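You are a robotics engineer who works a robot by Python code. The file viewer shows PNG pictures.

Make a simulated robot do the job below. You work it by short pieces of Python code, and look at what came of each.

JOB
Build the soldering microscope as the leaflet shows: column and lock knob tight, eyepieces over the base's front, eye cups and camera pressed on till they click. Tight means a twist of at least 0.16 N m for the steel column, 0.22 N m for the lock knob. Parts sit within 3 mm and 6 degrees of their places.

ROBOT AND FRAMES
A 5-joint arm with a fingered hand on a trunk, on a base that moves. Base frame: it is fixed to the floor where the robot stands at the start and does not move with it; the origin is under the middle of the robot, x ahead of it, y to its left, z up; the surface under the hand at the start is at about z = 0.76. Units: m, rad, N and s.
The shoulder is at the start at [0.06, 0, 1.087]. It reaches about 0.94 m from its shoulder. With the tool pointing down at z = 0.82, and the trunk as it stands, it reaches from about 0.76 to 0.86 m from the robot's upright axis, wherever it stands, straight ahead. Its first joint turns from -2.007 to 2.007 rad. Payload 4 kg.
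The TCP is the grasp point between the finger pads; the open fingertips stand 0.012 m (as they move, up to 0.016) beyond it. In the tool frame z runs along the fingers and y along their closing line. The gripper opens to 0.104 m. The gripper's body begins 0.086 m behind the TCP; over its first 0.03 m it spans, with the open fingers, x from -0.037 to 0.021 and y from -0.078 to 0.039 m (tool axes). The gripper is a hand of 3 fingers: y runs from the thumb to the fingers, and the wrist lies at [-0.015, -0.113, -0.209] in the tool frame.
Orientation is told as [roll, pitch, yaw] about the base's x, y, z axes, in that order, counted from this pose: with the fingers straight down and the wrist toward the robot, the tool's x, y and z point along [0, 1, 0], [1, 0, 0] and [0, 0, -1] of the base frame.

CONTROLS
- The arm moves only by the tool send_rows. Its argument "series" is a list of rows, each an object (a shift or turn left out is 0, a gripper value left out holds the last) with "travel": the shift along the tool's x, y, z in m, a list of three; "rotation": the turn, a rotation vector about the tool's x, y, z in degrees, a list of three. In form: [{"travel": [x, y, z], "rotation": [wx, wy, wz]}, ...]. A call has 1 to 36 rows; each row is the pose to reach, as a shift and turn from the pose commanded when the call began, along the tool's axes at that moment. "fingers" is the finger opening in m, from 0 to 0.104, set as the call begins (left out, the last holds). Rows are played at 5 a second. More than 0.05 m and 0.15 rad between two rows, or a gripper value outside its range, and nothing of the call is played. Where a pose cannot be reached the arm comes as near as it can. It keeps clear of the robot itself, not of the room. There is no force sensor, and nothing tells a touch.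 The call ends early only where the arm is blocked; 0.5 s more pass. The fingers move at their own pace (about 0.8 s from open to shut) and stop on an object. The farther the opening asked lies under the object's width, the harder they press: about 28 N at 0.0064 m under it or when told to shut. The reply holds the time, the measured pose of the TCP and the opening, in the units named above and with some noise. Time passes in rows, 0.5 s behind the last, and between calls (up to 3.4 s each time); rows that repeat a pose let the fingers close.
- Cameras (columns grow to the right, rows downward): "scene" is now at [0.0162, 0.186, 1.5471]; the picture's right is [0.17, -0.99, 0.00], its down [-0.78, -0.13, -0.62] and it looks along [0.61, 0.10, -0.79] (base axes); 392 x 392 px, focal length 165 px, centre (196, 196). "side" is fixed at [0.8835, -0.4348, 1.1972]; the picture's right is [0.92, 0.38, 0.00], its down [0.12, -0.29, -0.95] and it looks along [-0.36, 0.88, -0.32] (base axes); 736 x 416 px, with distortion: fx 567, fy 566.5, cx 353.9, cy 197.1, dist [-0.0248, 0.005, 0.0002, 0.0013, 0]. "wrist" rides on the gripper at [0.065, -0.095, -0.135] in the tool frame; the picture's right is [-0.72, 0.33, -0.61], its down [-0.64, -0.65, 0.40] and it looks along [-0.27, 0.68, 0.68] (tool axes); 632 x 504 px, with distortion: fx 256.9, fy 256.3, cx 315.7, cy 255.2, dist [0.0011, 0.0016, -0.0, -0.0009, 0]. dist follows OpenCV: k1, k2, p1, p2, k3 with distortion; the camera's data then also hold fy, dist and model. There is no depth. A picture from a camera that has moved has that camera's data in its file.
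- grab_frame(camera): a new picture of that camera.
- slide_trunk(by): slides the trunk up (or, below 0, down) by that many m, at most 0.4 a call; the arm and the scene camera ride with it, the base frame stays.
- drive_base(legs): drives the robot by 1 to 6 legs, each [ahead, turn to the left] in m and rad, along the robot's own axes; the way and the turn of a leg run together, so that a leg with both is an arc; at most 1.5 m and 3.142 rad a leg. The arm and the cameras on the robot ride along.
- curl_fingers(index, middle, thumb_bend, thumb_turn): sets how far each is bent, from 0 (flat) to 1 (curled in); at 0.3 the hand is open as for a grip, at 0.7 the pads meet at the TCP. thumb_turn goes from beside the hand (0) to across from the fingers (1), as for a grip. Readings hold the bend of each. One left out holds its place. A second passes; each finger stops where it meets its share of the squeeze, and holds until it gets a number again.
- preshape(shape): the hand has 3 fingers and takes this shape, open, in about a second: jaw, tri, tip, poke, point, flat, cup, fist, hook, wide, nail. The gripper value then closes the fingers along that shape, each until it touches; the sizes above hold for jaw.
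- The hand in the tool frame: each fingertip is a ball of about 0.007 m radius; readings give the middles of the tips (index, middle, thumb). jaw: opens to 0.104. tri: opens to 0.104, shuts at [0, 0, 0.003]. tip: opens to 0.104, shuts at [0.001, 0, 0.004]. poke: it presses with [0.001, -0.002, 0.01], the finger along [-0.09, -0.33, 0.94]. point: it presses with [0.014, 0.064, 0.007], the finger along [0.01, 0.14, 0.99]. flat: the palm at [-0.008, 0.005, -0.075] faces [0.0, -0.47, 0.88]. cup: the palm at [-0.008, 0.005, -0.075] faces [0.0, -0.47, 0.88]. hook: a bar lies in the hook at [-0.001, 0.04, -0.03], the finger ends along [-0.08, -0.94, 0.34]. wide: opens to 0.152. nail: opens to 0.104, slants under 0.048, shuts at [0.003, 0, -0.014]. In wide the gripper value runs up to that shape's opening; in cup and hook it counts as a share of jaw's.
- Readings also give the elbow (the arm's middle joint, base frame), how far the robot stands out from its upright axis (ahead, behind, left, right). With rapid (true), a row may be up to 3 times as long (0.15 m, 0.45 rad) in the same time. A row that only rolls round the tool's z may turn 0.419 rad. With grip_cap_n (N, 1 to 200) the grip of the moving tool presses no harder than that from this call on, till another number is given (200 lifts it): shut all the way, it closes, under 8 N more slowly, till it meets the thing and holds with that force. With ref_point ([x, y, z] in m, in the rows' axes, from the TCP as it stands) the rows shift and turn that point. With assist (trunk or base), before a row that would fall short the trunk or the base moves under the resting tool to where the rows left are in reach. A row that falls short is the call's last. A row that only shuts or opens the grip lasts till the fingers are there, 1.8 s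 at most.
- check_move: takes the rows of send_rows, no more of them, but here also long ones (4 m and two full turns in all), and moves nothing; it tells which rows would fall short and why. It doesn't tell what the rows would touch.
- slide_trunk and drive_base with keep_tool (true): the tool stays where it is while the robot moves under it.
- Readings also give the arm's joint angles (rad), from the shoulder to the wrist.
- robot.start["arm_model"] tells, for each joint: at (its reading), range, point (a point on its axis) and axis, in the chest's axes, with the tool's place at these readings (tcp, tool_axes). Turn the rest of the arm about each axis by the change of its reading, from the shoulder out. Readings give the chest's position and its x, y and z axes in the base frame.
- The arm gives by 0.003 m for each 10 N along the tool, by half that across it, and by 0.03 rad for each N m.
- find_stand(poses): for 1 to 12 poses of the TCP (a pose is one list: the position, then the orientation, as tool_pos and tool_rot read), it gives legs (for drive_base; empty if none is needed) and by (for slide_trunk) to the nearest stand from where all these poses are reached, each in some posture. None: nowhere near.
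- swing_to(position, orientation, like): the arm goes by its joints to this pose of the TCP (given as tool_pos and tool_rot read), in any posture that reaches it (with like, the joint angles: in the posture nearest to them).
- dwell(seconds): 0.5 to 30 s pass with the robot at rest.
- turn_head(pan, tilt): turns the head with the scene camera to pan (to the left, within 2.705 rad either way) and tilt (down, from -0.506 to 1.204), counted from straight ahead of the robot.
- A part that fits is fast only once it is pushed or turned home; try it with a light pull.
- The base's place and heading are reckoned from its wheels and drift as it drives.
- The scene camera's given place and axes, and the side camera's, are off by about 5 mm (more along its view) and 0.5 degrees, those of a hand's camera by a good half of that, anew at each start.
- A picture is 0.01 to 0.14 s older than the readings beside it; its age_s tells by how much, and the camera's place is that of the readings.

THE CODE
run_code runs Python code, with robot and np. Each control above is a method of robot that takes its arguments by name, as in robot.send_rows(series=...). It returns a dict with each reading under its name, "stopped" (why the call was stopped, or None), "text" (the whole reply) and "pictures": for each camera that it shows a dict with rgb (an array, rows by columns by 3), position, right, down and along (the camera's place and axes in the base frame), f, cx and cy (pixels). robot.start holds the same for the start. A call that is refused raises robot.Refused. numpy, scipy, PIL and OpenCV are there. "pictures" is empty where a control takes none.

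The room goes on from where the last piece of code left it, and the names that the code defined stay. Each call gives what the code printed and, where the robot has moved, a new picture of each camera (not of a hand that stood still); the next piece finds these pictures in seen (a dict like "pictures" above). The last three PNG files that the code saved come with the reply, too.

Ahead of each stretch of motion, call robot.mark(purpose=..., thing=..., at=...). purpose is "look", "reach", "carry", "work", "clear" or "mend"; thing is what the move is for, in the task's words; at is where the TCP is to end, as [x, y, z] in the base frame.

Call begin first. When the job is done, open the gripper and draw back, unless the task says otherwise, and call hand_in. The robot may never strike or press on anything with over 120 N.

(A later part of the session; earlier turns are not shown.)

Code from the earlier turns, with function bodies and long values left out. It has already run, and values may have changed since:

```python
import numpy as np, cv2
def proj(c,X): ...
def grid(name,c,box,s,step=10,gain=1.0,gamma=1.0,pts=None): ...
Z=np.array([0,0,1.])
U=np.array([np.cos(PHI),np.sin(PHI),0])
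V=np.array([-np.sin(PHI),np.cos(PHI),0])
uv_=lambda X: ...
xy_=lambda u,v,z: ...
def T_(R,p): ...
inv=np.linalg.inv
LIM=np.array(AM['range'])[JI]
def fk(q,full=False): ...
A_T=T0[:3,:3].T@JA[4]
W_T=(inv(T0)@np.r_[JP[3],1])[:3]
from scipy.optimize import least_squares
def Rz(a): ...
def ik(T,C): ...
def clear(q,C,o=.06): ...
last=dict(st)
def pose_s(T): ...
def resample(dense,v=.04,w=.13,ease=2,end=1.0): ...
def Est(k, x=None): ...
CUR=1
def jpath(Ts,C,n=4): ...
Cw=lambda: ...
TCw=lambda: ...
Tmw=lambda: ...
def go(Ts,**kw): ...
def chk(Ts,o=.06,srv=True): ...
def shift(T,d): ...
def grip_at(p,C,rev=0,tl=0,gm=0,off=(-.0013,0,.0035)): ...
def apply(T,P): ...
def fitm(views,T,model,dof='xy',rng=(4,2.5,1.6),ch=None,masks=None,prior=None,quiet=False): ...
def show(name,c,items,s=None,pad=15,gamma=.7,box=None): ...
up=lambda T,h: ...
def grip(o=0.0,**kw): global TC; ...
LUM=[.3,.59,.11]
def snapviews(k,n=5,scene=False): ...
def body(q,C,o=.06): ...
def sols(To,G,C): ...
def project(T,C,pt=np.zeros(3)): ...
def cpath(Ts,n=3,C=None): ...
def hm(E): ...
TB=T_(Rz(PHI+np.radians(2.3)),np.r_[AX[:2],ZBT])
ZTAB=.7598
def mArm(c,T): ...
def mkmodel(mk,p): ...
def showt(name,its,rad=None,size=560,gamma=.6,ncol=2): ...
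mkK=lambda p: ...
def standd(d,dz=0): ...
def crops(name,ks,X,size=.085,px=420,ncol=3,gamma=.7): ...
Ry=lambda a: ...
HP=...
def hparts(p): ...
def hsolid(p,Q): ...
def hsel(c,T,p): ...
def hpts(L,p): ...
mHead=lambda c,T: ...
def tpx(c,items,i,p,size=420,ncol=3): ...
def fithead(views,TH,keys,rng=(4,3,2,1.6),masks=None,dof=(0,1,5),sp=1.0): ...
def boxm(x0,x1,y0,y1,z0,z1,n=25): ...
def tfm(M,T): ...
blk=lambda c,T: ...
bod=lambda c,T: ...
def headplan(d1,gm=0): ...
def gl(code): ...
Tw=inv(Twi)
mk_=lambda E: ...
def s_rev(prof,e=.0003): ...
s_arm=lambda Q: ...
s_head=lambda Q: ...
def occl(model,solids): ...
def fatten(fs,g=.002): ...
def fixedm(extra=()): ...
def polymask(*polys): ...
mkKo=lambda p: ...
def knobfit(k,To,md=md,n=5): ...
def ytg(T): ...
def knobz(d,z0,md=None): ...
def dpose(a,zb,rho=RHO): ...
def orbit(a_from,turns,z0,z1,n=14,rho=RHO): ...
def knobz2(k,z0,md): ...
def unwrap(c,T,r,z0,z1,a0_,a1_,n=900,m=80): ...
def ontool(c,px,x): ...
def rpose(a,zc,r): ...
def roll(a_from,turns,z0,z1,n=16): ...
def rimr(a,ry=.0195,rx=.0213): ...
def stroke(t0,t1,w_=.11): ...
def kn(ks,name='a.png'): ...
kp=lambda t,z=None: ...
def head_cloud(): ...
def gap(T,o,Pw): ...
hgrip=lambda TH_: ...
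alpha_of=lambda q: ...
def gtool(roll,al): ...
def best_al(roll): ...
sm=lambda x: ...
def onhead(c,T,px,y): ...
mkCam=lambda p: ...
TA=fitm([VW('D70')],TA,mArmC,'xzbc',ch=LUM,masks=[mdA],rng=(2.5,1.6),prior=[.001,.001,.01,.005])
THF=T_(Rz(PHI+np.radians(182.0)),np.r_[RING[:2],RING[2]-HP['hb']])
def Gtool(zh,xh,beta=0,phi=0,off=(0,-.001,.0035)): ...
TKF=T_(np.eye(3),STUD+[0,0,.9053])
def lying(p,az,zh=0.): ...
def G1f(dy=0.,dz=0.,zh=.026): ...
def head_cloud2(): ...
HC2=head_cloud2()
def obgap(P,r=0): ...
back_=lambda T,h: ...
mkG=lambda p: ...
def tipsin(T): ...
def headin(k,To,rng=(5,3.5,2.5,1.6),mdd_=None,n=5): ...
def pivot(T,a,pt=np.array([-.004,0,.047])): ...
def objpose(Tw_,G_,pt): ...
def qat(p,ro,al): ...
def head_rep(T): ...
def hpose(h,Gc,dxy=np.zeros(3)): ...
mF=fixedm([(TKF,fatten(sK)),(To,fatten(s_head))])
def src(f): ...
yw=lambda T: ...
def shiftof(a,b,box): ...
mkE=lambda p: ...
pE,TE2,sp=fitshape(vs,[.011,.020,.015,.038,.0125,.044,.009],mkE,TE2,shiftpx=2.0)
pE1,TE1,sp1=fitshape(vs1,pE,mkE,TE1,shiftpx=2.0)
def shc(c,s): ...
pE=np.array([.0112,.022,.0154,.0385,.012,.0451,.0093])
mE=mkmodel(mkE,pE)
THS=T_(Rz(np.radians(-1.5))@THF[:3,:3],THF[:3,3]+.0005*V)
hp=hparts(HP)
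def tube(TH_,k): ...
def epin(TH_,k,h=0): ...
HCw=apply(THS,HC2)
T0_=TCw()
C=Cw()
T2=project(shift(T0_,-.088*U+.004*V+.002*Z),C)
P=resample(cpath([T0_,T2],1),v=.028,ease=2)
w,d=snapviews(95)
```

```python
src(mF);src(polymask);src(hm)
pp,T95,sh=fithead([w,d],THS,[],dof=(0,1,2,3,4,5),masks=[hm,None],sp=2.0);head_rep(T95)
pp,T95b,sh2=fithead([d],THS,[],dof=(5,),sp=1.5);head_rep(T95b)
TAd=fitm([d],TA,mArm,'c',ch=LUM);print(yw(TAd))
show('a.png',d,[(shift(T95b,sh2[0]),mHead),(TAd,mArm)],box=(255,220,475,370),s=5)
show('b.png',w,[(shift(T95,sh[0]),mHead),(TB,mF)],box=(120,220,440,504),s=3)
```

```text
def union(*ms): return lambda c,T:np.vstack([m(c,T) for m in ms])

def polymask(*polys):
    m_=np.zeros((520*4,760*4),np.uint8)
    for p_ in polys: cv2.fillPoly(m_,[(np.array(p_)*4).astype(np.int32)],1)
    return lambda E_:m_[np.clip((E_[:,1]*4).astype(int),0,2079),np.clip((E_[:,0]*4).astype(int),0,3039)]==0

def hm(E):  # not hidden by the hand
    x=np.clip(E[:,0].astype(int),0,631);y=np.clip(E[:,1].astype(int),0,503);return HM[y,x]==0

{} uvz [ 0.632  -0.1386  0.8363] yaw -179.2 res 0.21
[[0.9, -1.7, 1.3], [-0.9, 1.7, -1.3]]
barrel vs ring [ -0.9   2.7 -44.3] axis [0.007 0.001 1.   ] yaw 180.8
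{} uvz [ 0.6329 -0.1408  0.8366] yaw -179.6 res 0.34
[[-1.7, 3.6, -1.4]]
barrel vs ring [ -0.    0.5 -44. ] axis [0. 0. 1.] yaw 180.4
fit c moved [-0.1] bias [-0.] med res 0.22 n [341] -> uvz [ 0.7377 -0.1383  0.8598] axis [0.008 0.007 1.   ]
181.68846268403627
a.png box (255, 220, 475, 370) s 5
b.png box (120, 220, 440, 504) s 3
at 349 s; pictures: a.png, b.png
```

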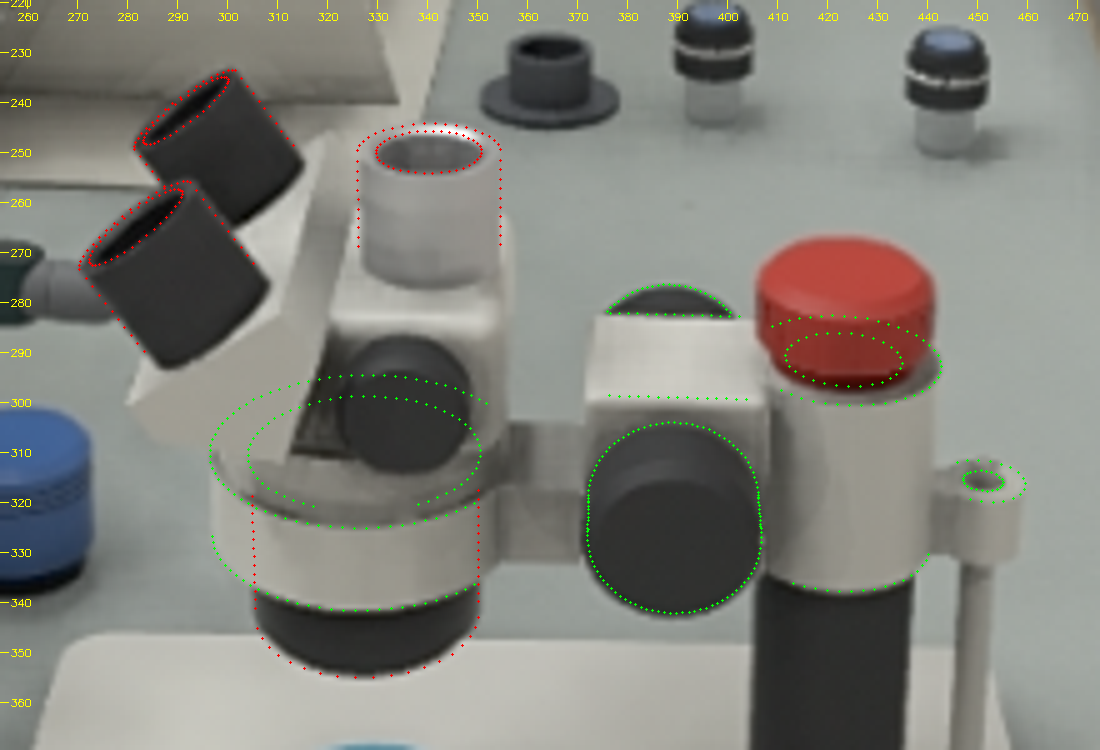

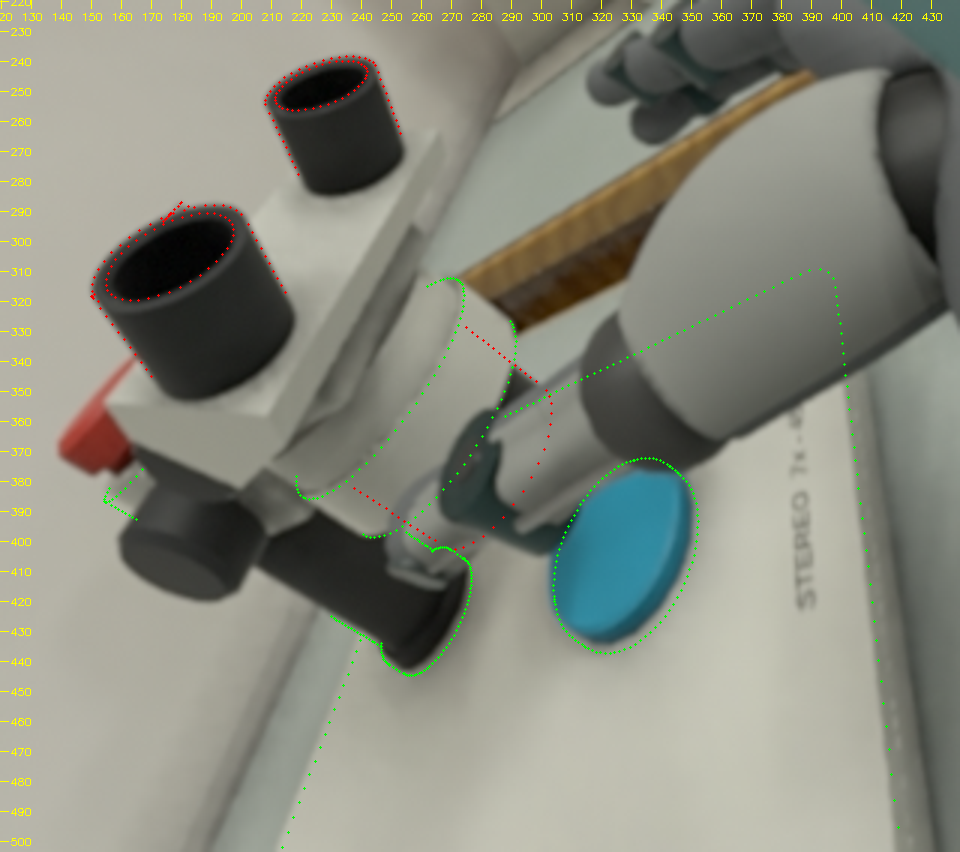

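```python
C=Cw();T0_=TCw();q0=ik(T0_,C)[0]
OFFE=(-.002,-.001,.0035)
TgE1=grip_at(TE1[:3,3]+[0,0,.0305],C,0,0,.13,off=OFFE)
Thov=project(up(TgE1,.05),C);qh=ik(Thov,C)[0];print(np.round(q0,2),np.round(qh,2))
MIC=np.vstack([HCw,apply(TKF,np.array([[.02*np.cos(a),.02*np.sin(a),z] for a in np.linspace(0,6.28,12) for z in (0,.02)]))])
def audit(P,o,C=None,cloud=None):
    C=Cw() if C is None else C;out=[]
    for T in P:
        q=ik(T,C)[0];Pb,r=body(q,C,o);g=obgap(Pb,r)
        cl=MIC if cloud is None else cloud
        out.append([*uv_(T[:3,3]),*clear(q,C,o),(np.linalg.norm(Pb[:,None]-cl[None,::3],axis=2)-r[:,None]).min(),min(g.values())/1000,(Pb[:,2]-r).min()-ZTAB])
    print('u v z | leaflet wall mic parts table');print(np.round(1000*np.array(out)).astype(int))
qa=ik(project(shift(T0_,-.01*U+.05*V+.05*Z),C),C)[0]
qb=ik(grip_at(xy_(.68,.10,.95),C,0,0,.0),C)[0];print(np.round(qa,2),np.round(qb,2))
qb[4]=.45;qb[3]=-.6
qc=ik(project(up(TgE1,.10),C),C)[0]
D=jpath([q0,qa,qb,qc,qh],C);P=resample(D,v=.045,w=.14);audit(P,.07);chk(P,.07)
```

```text
[ 1.63  1.6   1.9  -1.9   1.53] [ 0.56  1.09  1.78 -0.24 -0.  ]
[ 1.57  1.49  2.14 -2.03  1.54] [ 1.02  0.74  2.15 -0.4  -0.  ]
u v z | leaflet wall mic parts table
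[[ 547 -126  897  212  309   28   82   88]
 [ 546 -106  916  205  312   35   97  109]
 [ 574  -91  926  202  286    8  103  132]
 [ 603  -79  928  199  260   -7  110  147]
 [ 628  -66  930  191  230   -8  121  156]
 [ 652  -51  933  177  203   -9  136  157]
 [ 672  -34  936  164  178   17  145  159]
 [ 690  -15  940  152  156   43  147  163]
 [ 705    6  945  141  138   72  149  166]
 [ 716   29  949  130  123  101  153  170]
 [ 725   53  952  119  110  128  159  174]
 [ 732   79  955  110  101  154  167  177]
 [ 736  106  957  101   94  183  176  180]
 [ 739  135  956   94   89  214  183  180]
 [ 740  164  953   88   83  243  192  179]
 [ 739  196  947   84   80  267  204  174]
 [ 737  229  935   76   78  292  218  164]
 [ 733  264  921   65   80  319  237  148]
 [ 727  297  905   53   84  346  259  131]
 [ 718  329  884   38   90  373  273  108]
 [ 715  338  858   34   93  376  268   82]
 [ 715  338  844   38   94  374  265   68]]
rows 22 leaflet 0.034 wall 0.078 oop 0.0006 limit 0.04 q4min 1.78
every row is in reach
at 349 s; pictures: scene, wrist, side
```

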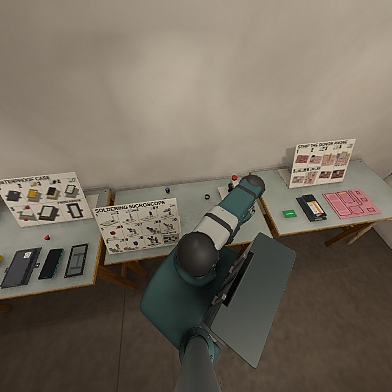

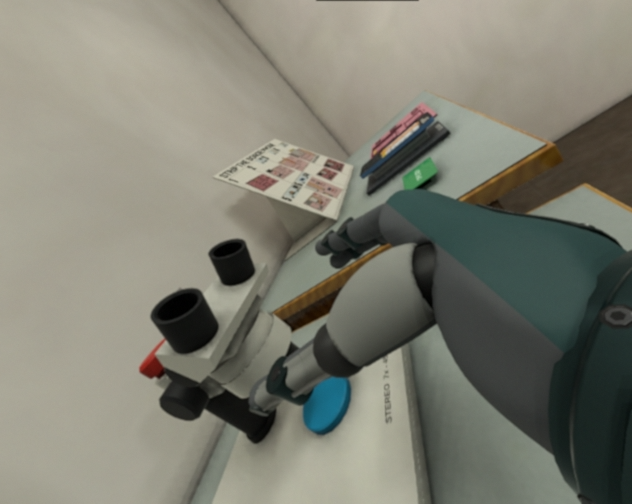

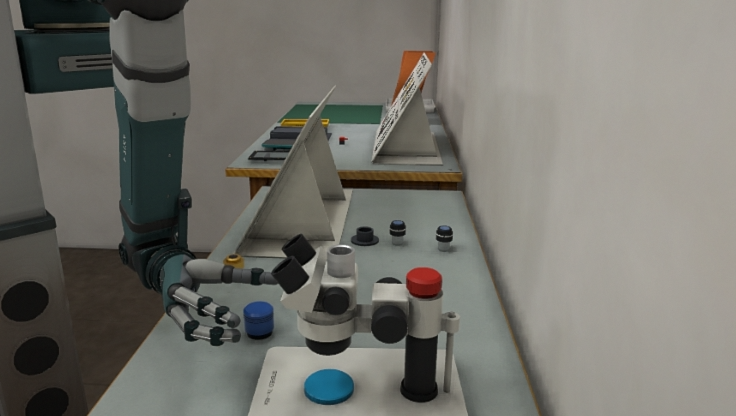

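```python
def qat(p,q4,q5,C,q0=(1.2,1.1,2.0)):
    s=least_squares(lambda x:(C@fk(np.r_[x,q4,q5]))[:3,3]-p,q0);return np.r_[s.x,q4,q5]
qa=qat(xy_(.535,-.04,.92),-1.7,1.35,C);qb=qat(xy_(.69,.14,.93),-.6,.4,C);print(np.round(qa,2),np.round(qb,2))
qc=ik(project(up(TgE1,.10),C),C)[0]
D=jpath([q0,qa,qb,qc,qh],C);P=resample(D,v=.045,w=.14);audit(P,.075);chk(P,.07)
```

```text
[ 1.5   1.29  2.37 -1.7   1.35] [ 0.97  0.84  2.17 -0.6   0.4 ]
u v z | leaflet wall mic parts table
[[ 550 -128  890  214  306   30   80   88]
 [ 552 -110  896  210  306   33   92  107]
 [ 550  -81  905  207  310   30  101  125]
 [ 559  -59  908  204  304   17  102  128]
 [ 572  -40  907  187  287    5  102  129]
 [ 587  -22  906  170  268   16  105  128]
 [ 602   -4  904  151  248   23  111  128]
 [ 618   13  903  133  228   36  111  128]
 [ 634   31  903  115  208   53  113  129]
 [ 648   50  904   99  189   74  119  130]
 [ 662   70  906   83  173  100  117  132]
 [ 673   92  908   69  158  129  119  134]
 [ 684  115  910   57  145  160  123  137]
 [ 693  140  912   48  132  193  133  139]
 [ 700  166  913   45  119  225  148  141]
 [ 707  194  913   48  109  250  168  140]
 [ 712  225  910   49  101  278  192  137]
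 [ 716  259  904   47   96  308  220  130]
 [ 717  293  896   43   92  340  250  121]
 [ 716  328  883   36   91  371  268  107]
 [ 715  338  858   34   92  376  266   82]
 [ 715  338  844   38   92  374  263   67]]
rows 22 leaflet 0.034 wall 0.092 oop 0.0005 limit 0.13 q4min 1.78
every row is in reach
at 349 s; pictures: scene, wrist, side
```

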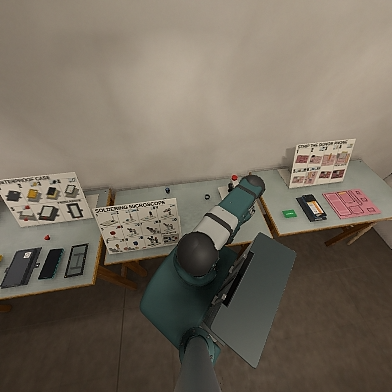

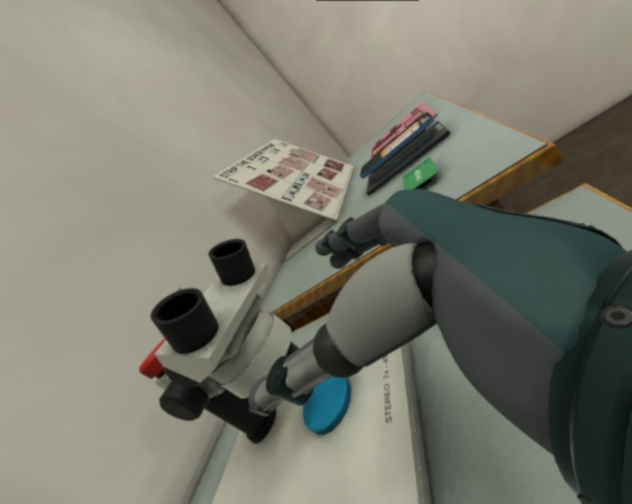

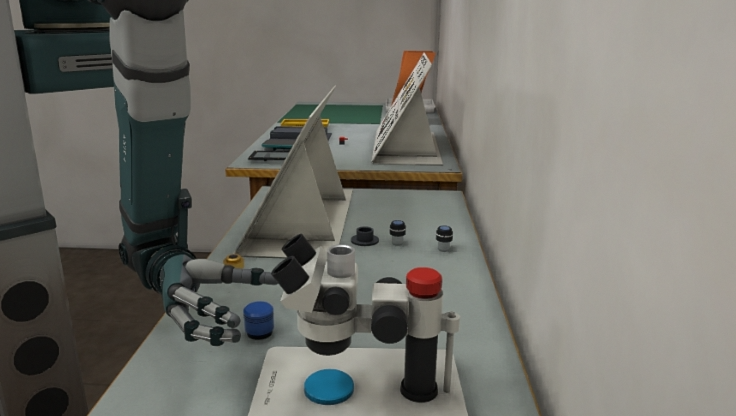

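```python
qa=qat(xy_(.53,-.015,.92),-1.65,1.35,C);qb=qat(xy_(.70,.15,.93),-.6,.4,C);print(np.round(qa,2),np.round(qb,2))
D=jpath([q0,qa,qb,qc,qh],C);P=resample(D,v=.045,w=.14)
mn=min((np.linalg.norm(body(ik(T,C)[0],C,.05)[0][:,None]-MIC[None,::2],axis=2)-body(ik(T,C)[0],C,.05)[1][:,None]).min() for T in P[:10]);print(mn);chk(P,.05)
if mn>.02:
    robot.mark(purpose='reach',thing='eyepiece',at=[float(x) for x in (inv(Est(CUR))@TgE1)[:3,3]])
    go(P,fingers=.05);w,d=snapviews(96)
    show('a.png',w,[(TE1,mE)],pad=50)
```

```text
[ 1.46  1.25  2.44 -1.65  1.35] [ 0.94  0.85  2.15 -0.6   0.4 ]
0.024327268145635662
rows 22 leaflet 0.034 wall 0.098 oop 0.0006 limit 0.13 q4min 1.78
every row is in reach
t 353.5 stopped None | meas uvz [0.7239 0.3054 0.8422] rpy [-0.1  7.5 11.3] open 0.0492 bend [0.51, 0.51, 0.52, 1.0] q [ 0.559  1.087  1.78  -0.241 -0.003] chest [0.1046, 0.1907, 1.271]
   cmd uvz [0.7269 0.306  0.8436] rpy [-0.   7.4 11.1] | cmd-want mm 0.1 mrad 0.4 | meas-cmd uvz mm [-3.  -0.6 -1.5] rot mrad [-1.5  0.9  4.1]
   world uvz [0.7117 0.337  0.8422] rpy [-0.1  7.5 13.7]
a.png box (199, 244, 347, 385) s 6
at 354 s; pictures: scene, wrist, side, a.png
```

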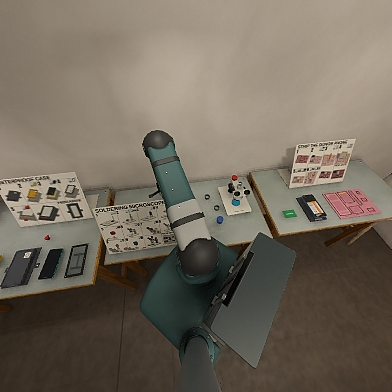

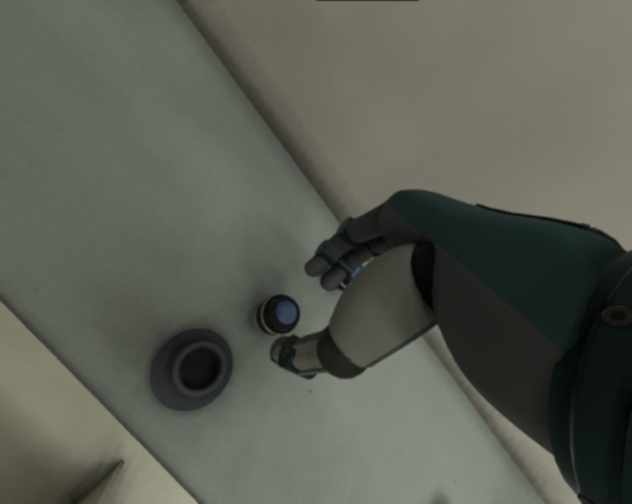

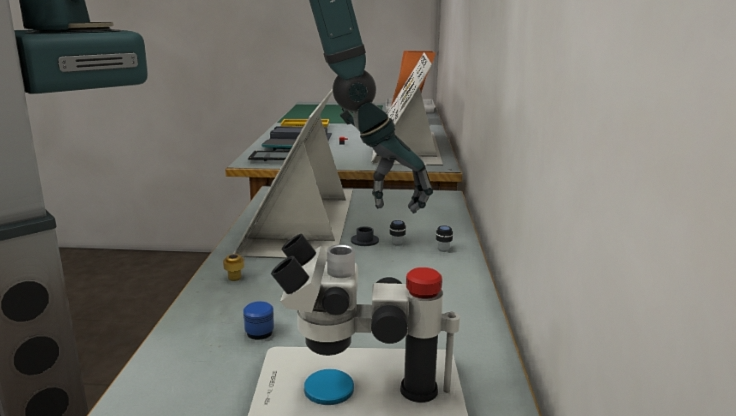

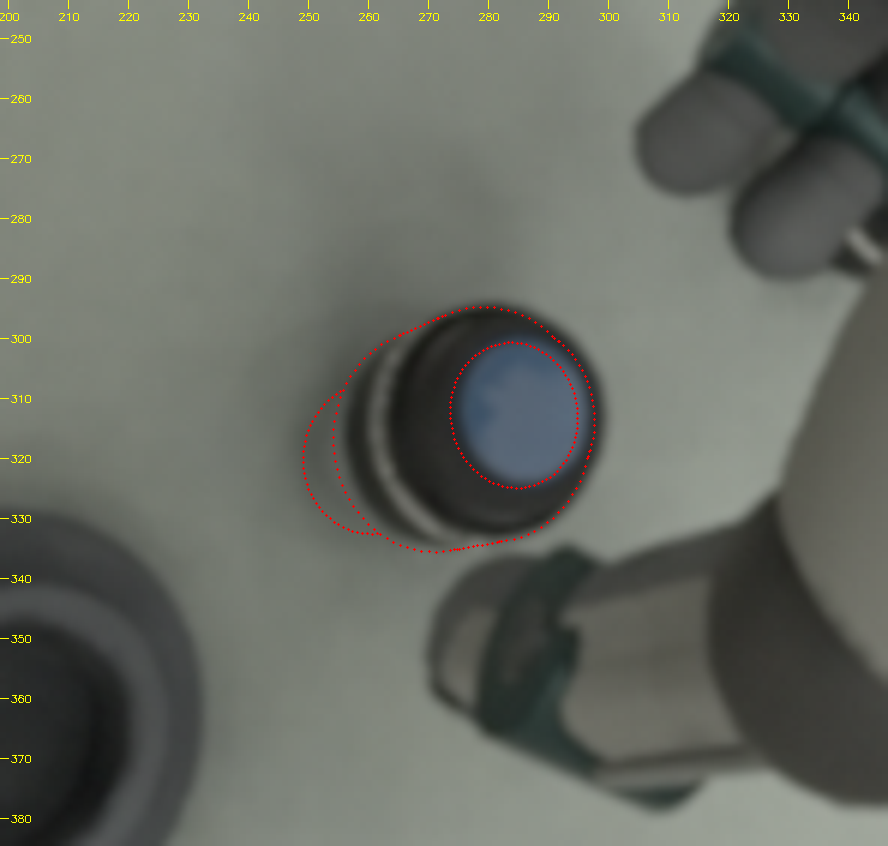

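```python
TE1w=fitm([w],TE1,mE,'xy',ch=LUM)
C=Cw();T0_=TCw();bias=Tmw()[:3,3]-T0_[:3,3];print(np.round(1000*uv_(bias),1))
TgE1=grip_at(TE1w[:3,3]+[0,0,.0325]-.5*bias*[1,1,0],C,0,0,.13,off=OFFE)
P=resample(cpath([T0_,project(up(TgE1,.025),C),TgE1],2),v=.018,ease=1);chk(P,.05)
go(P);w,d=snapviews(97)
T97=fitm([w],TE1w,mE,'xy',ch=LUM,masks=[hm]);print('ep in tool',np.round(1000*apply(inv(Tmw()),apply(T97,[0,0,.0305])),1))
grid('a.png',d,(360,180,440,260),12,10,gamma=.6,pts=[(proj(d,apply(Tmw(),np.array(last['fingertips']))),(255,0,0))])
show('b.png',w,[(T97,mE)],pad=40)
```

```text
fit xy moved [ 1.6 -0.6] bias [-0.] med res 0.12 n [352] -> uvz [0.7152 0.3348 0.7598] axis [0. 0. 1.]
[-3.  -0.7 -1.5]
rows 4 leaflet 0.027 wall 0.096 oop 0.0000 limit 0.81 q4min 1.68
every row is in reach
t 354.7 stopped None | meas uvz [0.7298 0.3055 0.7963] rpy [-0.1  7.4 11.2] open 0.0492 bend [0.51, 0.51, 0.52, 1.0] q [ 0.562  1.22   1.674 -0.269 -0.005] chest [0.1046, 0.1907, 1.271]
   cmd uvz [0.7298 0.3055 0.7956] rpy [ 0.   7.5 11. ] | cmd-want mm 0.2 mrad 0.3 | meas-cmd uvz mm [0.  0.  0.6] rot mrad [-0.7 -1.6  3.4]
   world uvz [0.7176 0.3374 0.7963] rpy [-0.1  7.4 13.5]
fit xy moved [-2.2  0.7] bias [-0.] med res 0.45 n [26] -> uvz [0.713  0.3355 0.7598] axis [0. 0. 1.]
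ep in tool [-0.7 -4.1  6.6]
b.png box (225, 247, 367, 377) s 6
at 355 s; pictures: scene, wrist, side, a.png, b.png
```

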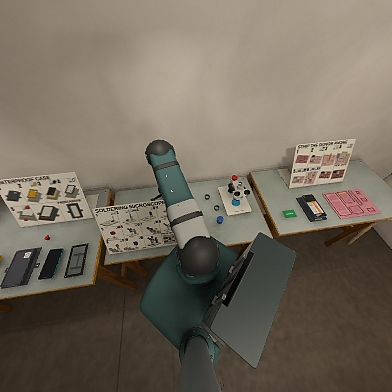

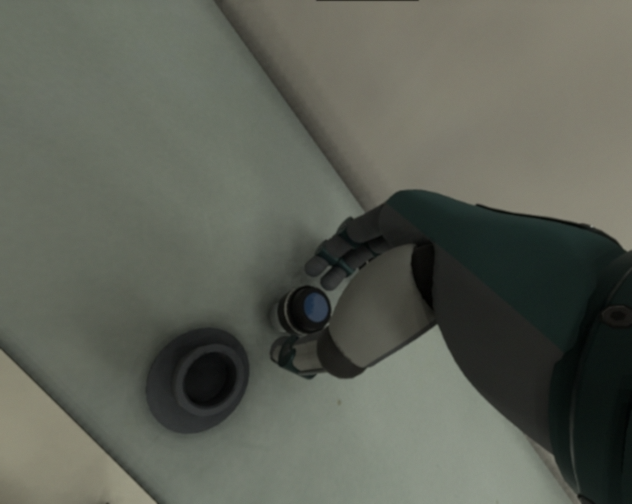

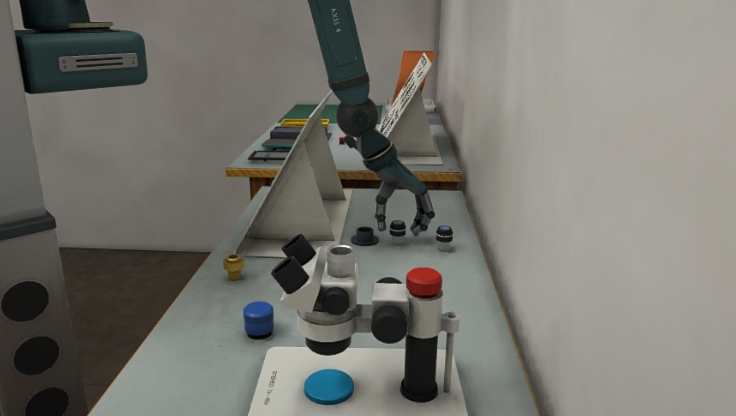

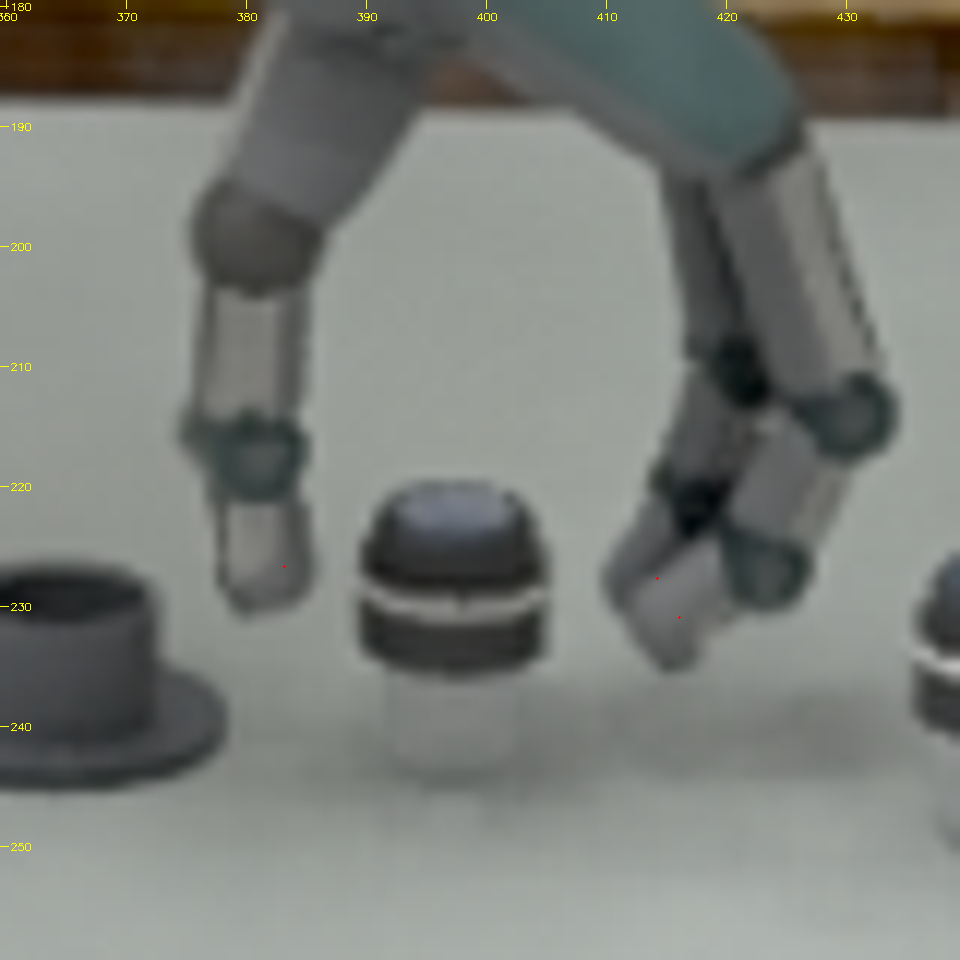

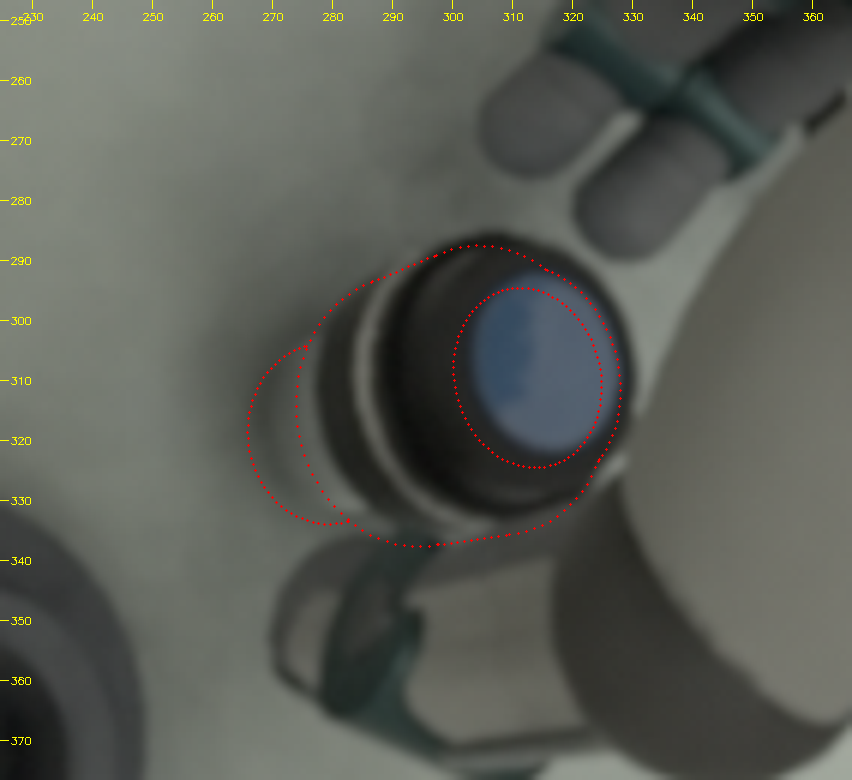

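```python
T97=fitm([w],TE1w,mE,'xy',ch=LUM);e=apply(inv(Tmw()),apply(T97,[0,0,.0305]));print('ep in tool',np.round(1000*e,1))
T0_=TCw();dl=Tmw()[:3,:3]@(e-np.array(OFFE));dl[2]=-.002;print(np.round(1000*uv_(dl),1))
Tg=project(shift(T0_,dl),C);go([Tg])
grip(0.0,grip_cap_n=14)
Tg=TCw();P=[Tg]*2+[project(up(Tg,h),C) for h in (.004,.012,.025)]
robot.mark(purpose='carry',thing='eyepiece',at=[float(x) for x in (inv(Est(CUR))@epin(THS,'t2'))[:3,3]])
go(P);print(last['fingertips']);w,d=snapviews(98)
Te98=fitm([w],up(T97,.025),mE,'xyzab',ch=LUM,prior=[.003,.003,.003,.05,.05])
G1=inv(Tmw())@Te98;print('in tool',np.round(1000*apply(G1,[0,0,.0305]),1),np.round(G1[:3,2],3))
showt('a.png',[(w,[(Te98,mE)]),(d,[(Te98,mE)])])
```

```text
fit xy moved [0.7 0.3] bias [-0.] med res 0.17 n [353] -> uvz [0.7159 0.3352 0.7598] axis [0. 0. 1.]
ep in tool [-1.7 -1.3  6.2]
[-0.7  0.1 -2. ]
t 355.2 stopped None | meas uvz [0.7293 0.3056 0.792 ] rpy [-0.1  7.4 11.4] open 0.0492 bend [0.51, 0.51, 0.52, 1.0] q [ 0.562  1.225  1.67  -0.272 -0.003] chest [0.1046, 0.1908, 1.271]
   cmd uvz [0.7291 0.3057 0.7936] rpy [ 0.   7.5 11. ] | cmd-want mm 0.1 mrad 0.1 | meas-cmd uvz mm [ 0.2 -0.1 -1.6] rot mrad [-1.2 -1.6  6.2]
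   world uvz [0.717  0.3374 0.792 ] rpy [-0.1  7.4 13.7]
t 356.7 stopped None | meas uvz [0.7293 0.3057 0.7921] rpy [-0.1  7.4 11.4] open 0.0264 bend [0.62, 0.61, 0.59, 1.0] q [ 0.562  1.225  1.672 -0.272 -0.003] chest [0.1046, 0.1907, 1.271]
   tips [[0.0059, 0.0182, 0.0039], [-0.0113, 0.0192, 0.0041], [-0.0004, -0.0222, 0.0037]]
t 358.2 stopped None | meas uvz [0.7281 0.306  0.819 ] rpy [-0.   7.3 11.2] open 0.0254 bend [0.62, 0.61, 0.6, 1.0] q [ 0.562  1.155  1.726 -0.258 -0.005] chest [0.1046, 0.1908, 1.271]
   cmd uvz [0.7291 0.3058 0.8188] rpy [ 0.   7.5 11. ] | cmd-want mm 0.2 mrad 0.4 | meas-cmd uvz mm [-1.   0.2  0.1] rot mrad [ 0.1 -3.3  3.9]
   world uvz [0.7159 0.3377 0.819 ] rpy [-0.   7.3 13.6]
[[0.0059, 0.0182, 0.0039], [-0.0113, 0.0192, 0.0041], [0.001, -0.0212, 0.003]]
fit xyzab moved [ 0.2 -0.3 -1.5 11.2 42.1] bias [-0.] med res 0.19 n [317] -> uvz [0.7162 0.3349 0.7833] axis [ 0.042 -0.011  0.999]
in tool [-3.4  1.5  5.1] [-0.021 -0.089 -0.996]
at 358 s; pictures: scene, wrist, side, a.png
```

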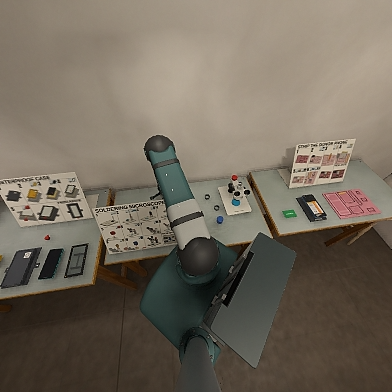

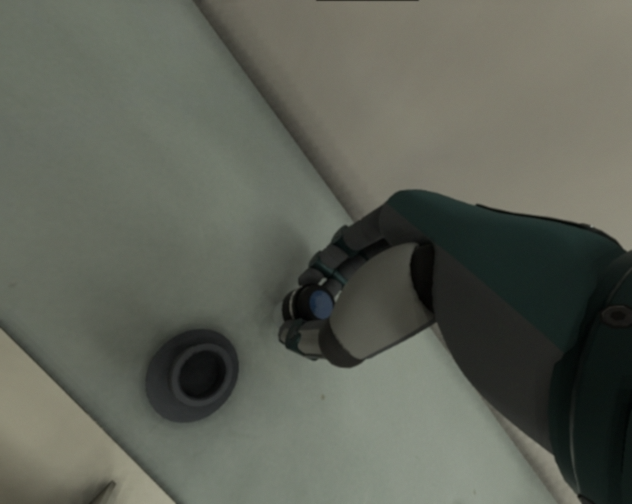

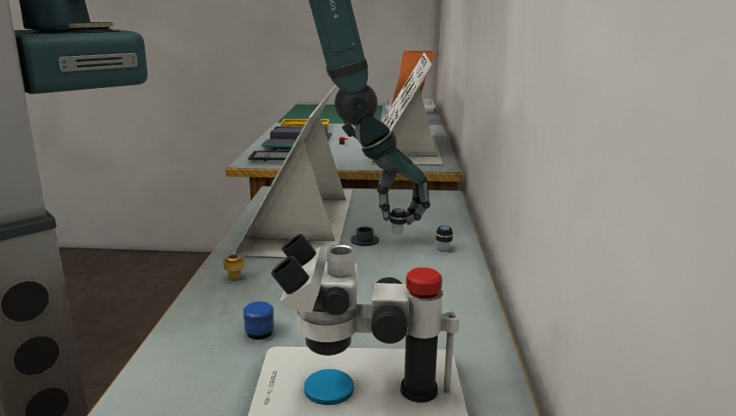

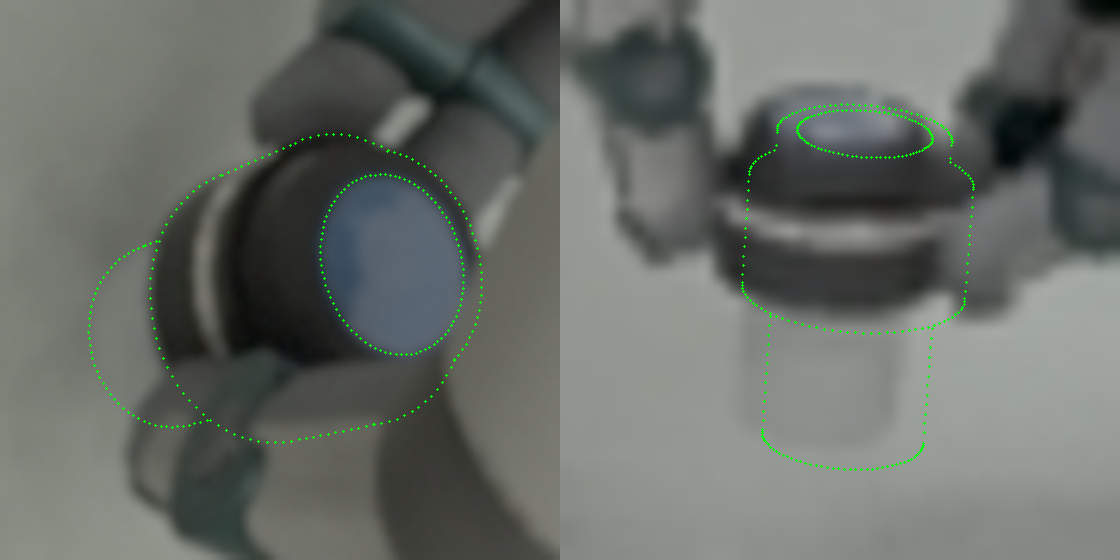

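```python
grid('a.png',w,(255,250,365,370),8,10,gamma=.55)
```

```text
at 358 s; pictures: a.png
```

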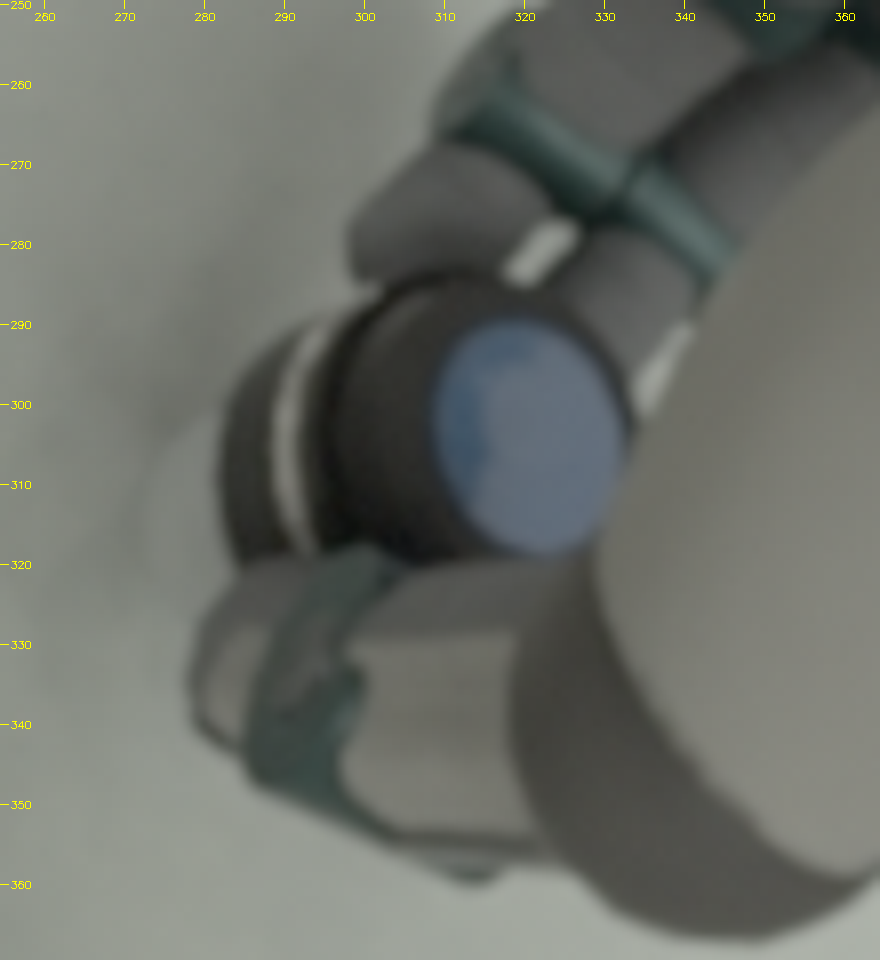

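```python
mhE=polymask([(270,322),(283,317),(300,315),(312,318),(328,316),(333,300),(345,278),(420,200),(640,200),(640,510),(440,510),(440,380),(270,375)])
mE_w=mE
Te98=fitm([w],up(T97,.025),mE,'xyzab',ch=LUM,prior=[.002,.002,.002,.05,.05],masks=[mhE])
Td=fitm([d],Te98,mE,'xzb',ch=LUM,masks=[polymask([(403,205),(420,205),(420,228),(403,228)])])
G1=inv(Tmw())@Te98;print('in tool',np.round(1000*apply(G1,[0,0,.0305]),1),np.round(G1[:3,2],3))
def epcloud(): return np.array([[r*np.cos(a),r*np.sin(a),z] for r,z in ((.0112,0),(.0112,.01),(.0154,.022),(.0154,.0385),(.012,.045)) for a in np.linspace(0,2*np.pi,16,endpoint=False)])
HELD=(apply(G1,np.array([[0,0,.008],[0,0,.03]])),np.array([.014,.018]))
C=Cw();T0_=TCw();q0=ik(T0_,C)[0]
S=lambda h,k='t2',G=None,TH_=None:sols(epin(THS if TH_ is None else TH_,k,h),G1 if G is None else G,C)[0]
qe=S(.034)[1];qd=S(.075)[1];print(np.round(qe,2),np.round(qd,2))
qa=ik(project(up(T0_,.08),C),C)[0];qb=qat(xy_(.66,.10,.99),-.5,.45,C);print(np.round(qb,2))
D=jpath([q0,qa,qb,qd,qe],C);P=resample(D,v=.042,w=.13,end=.7);audit(P,.03);chk(P,.03)
```

```text
fit xyzab moved [-0.4 -0.3 -0.3  6.2 39.2] bias [-0.] med res 0.17 n [223] -> uvz [0.7155 0.3349 0.7845] axis [ 0.039 -0.006  0.999]
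fit xzb moved [-3.   1.4 -0.5] bias [0.] med res 0.18 n [337] -> uvz [0.7125 0.3349 0.7858] axis [ 0.039 -0.006  0.999]
in tool [-3.1  0.6  4. ] [-0.015 -0.09  -0.996]
[ 1.57  0.71  2.36 -0.77  0.84] [ 1.6   0.57  2.44 -0.67  0.89]
[ 1.06  0.63  2.31 -0.5   0.45]
u v z | leaflet wall mic parts table
[[ 718  338  832   41   99  371  263   32]
 [ 719  338  859   37   98  377  268   59]
 [ 719  317  892   43   98  363  257   92]
 [ 718  284  913   54  102  337  235  113]
 [ 714  250  929   64  109  310  214  129]
 [ 708  217  942   72  116  285  197  142]
 [ 699  185  954   79  127  262  184  154]
 [ 689  153  965   88  139  228  175  165]
 [ 678  122  974  102  153  194  172  174]
 [ 666   92  983  121  169  162  173  183]
 [ 653   62  990  141  187  134  178  191]
 [ 639   32  997  163  206  108  183  197]
 [ 624    3 1002  187  226   85  185  203]
 [ 607  -26 1006  212  244   62  184  208]
 [ 589  -54 1010  237  261   43  185  212]
 [ 570  -82 1012  261  279   29  190  214]
 [ 555 -104 1011  280  294   32  194  213]
 [ 560 -110  996  275  288   19  185  199]
 [ 565 -110  987  268  283   10  178  190]]
rows 19 leaflet 0.037 wall 0.098 oop 0.0003 limit 0.15 q4min 1.75
every row is in reach
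at 358 s; pictures: scene, wrist, side
```

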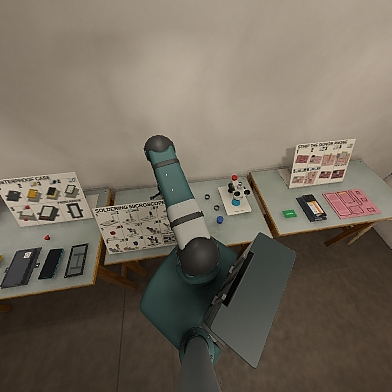

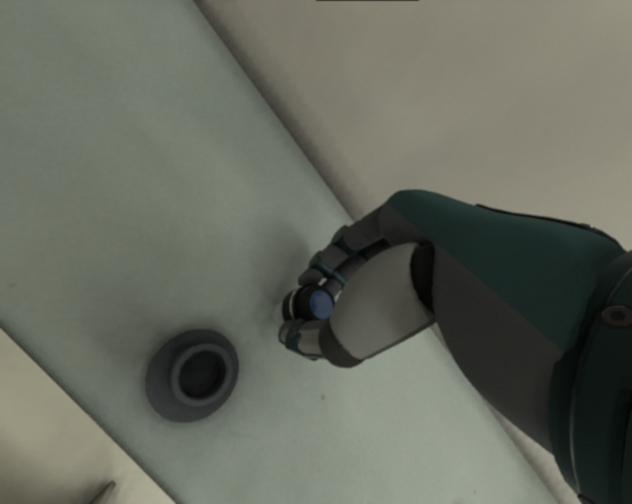

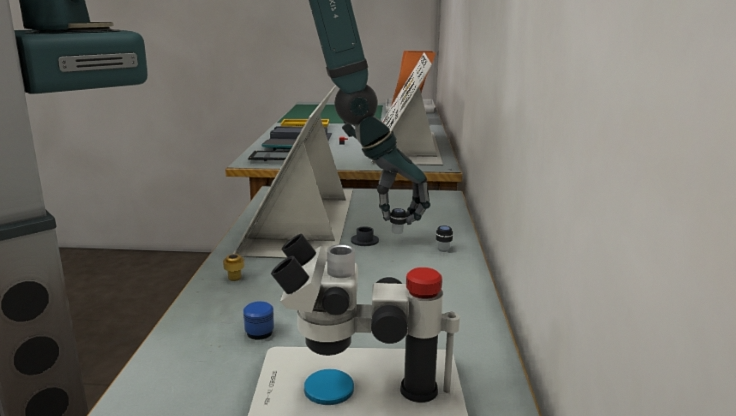

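```python
go(P);print(last['fingertips']);w,d=snapviews(99)
Te=Tmw()@G1
show('a.png',w,[(Te,mE),(THS,mHead)],box=(200,220,420,420),s=5)
show('b.png',d,[(Te,mE),(THS,mHead)],box=(230,170,370,300),s=7)
```

```text
t 362.4 stopped None | meas uvz [ 0.5592 -0.1345  0.9859] rpy [ 33.9   0.5 -83.1] open 0.0235 bend [0.62, 0.61, 0.6, 1.0] q [ 1.564  0.712  2.358 -0.764  0.845] chest [0.1048, 0.1906, 1.271]
   cmd uvz [ 0.5598 -0.1348  0.9869] rpy [ 33.8   0.2 -83.1] | cmd-want mm 0.2 mrad 0.5 | meas-cmd uvz mm [-0.6  0.3 -1. ] rot mrad [ 5.6 -0.2 -0.6]
   world uvz [ 0.5649 -0.1093  0.9859] rpy [ 33.9   0.5 -80.8]
[[0.0053, 0.0175, 0.0038], [-0.0113, 0.0192, 0.0041], [-0.0003, -0.0202, 0.0032]]
a.png box (200, 220, 420, 420) s 5
b.png box (230, 170, 370, 300) s 7
at 362 s; pictures: scene, wrist, side, a.png, b.png
```

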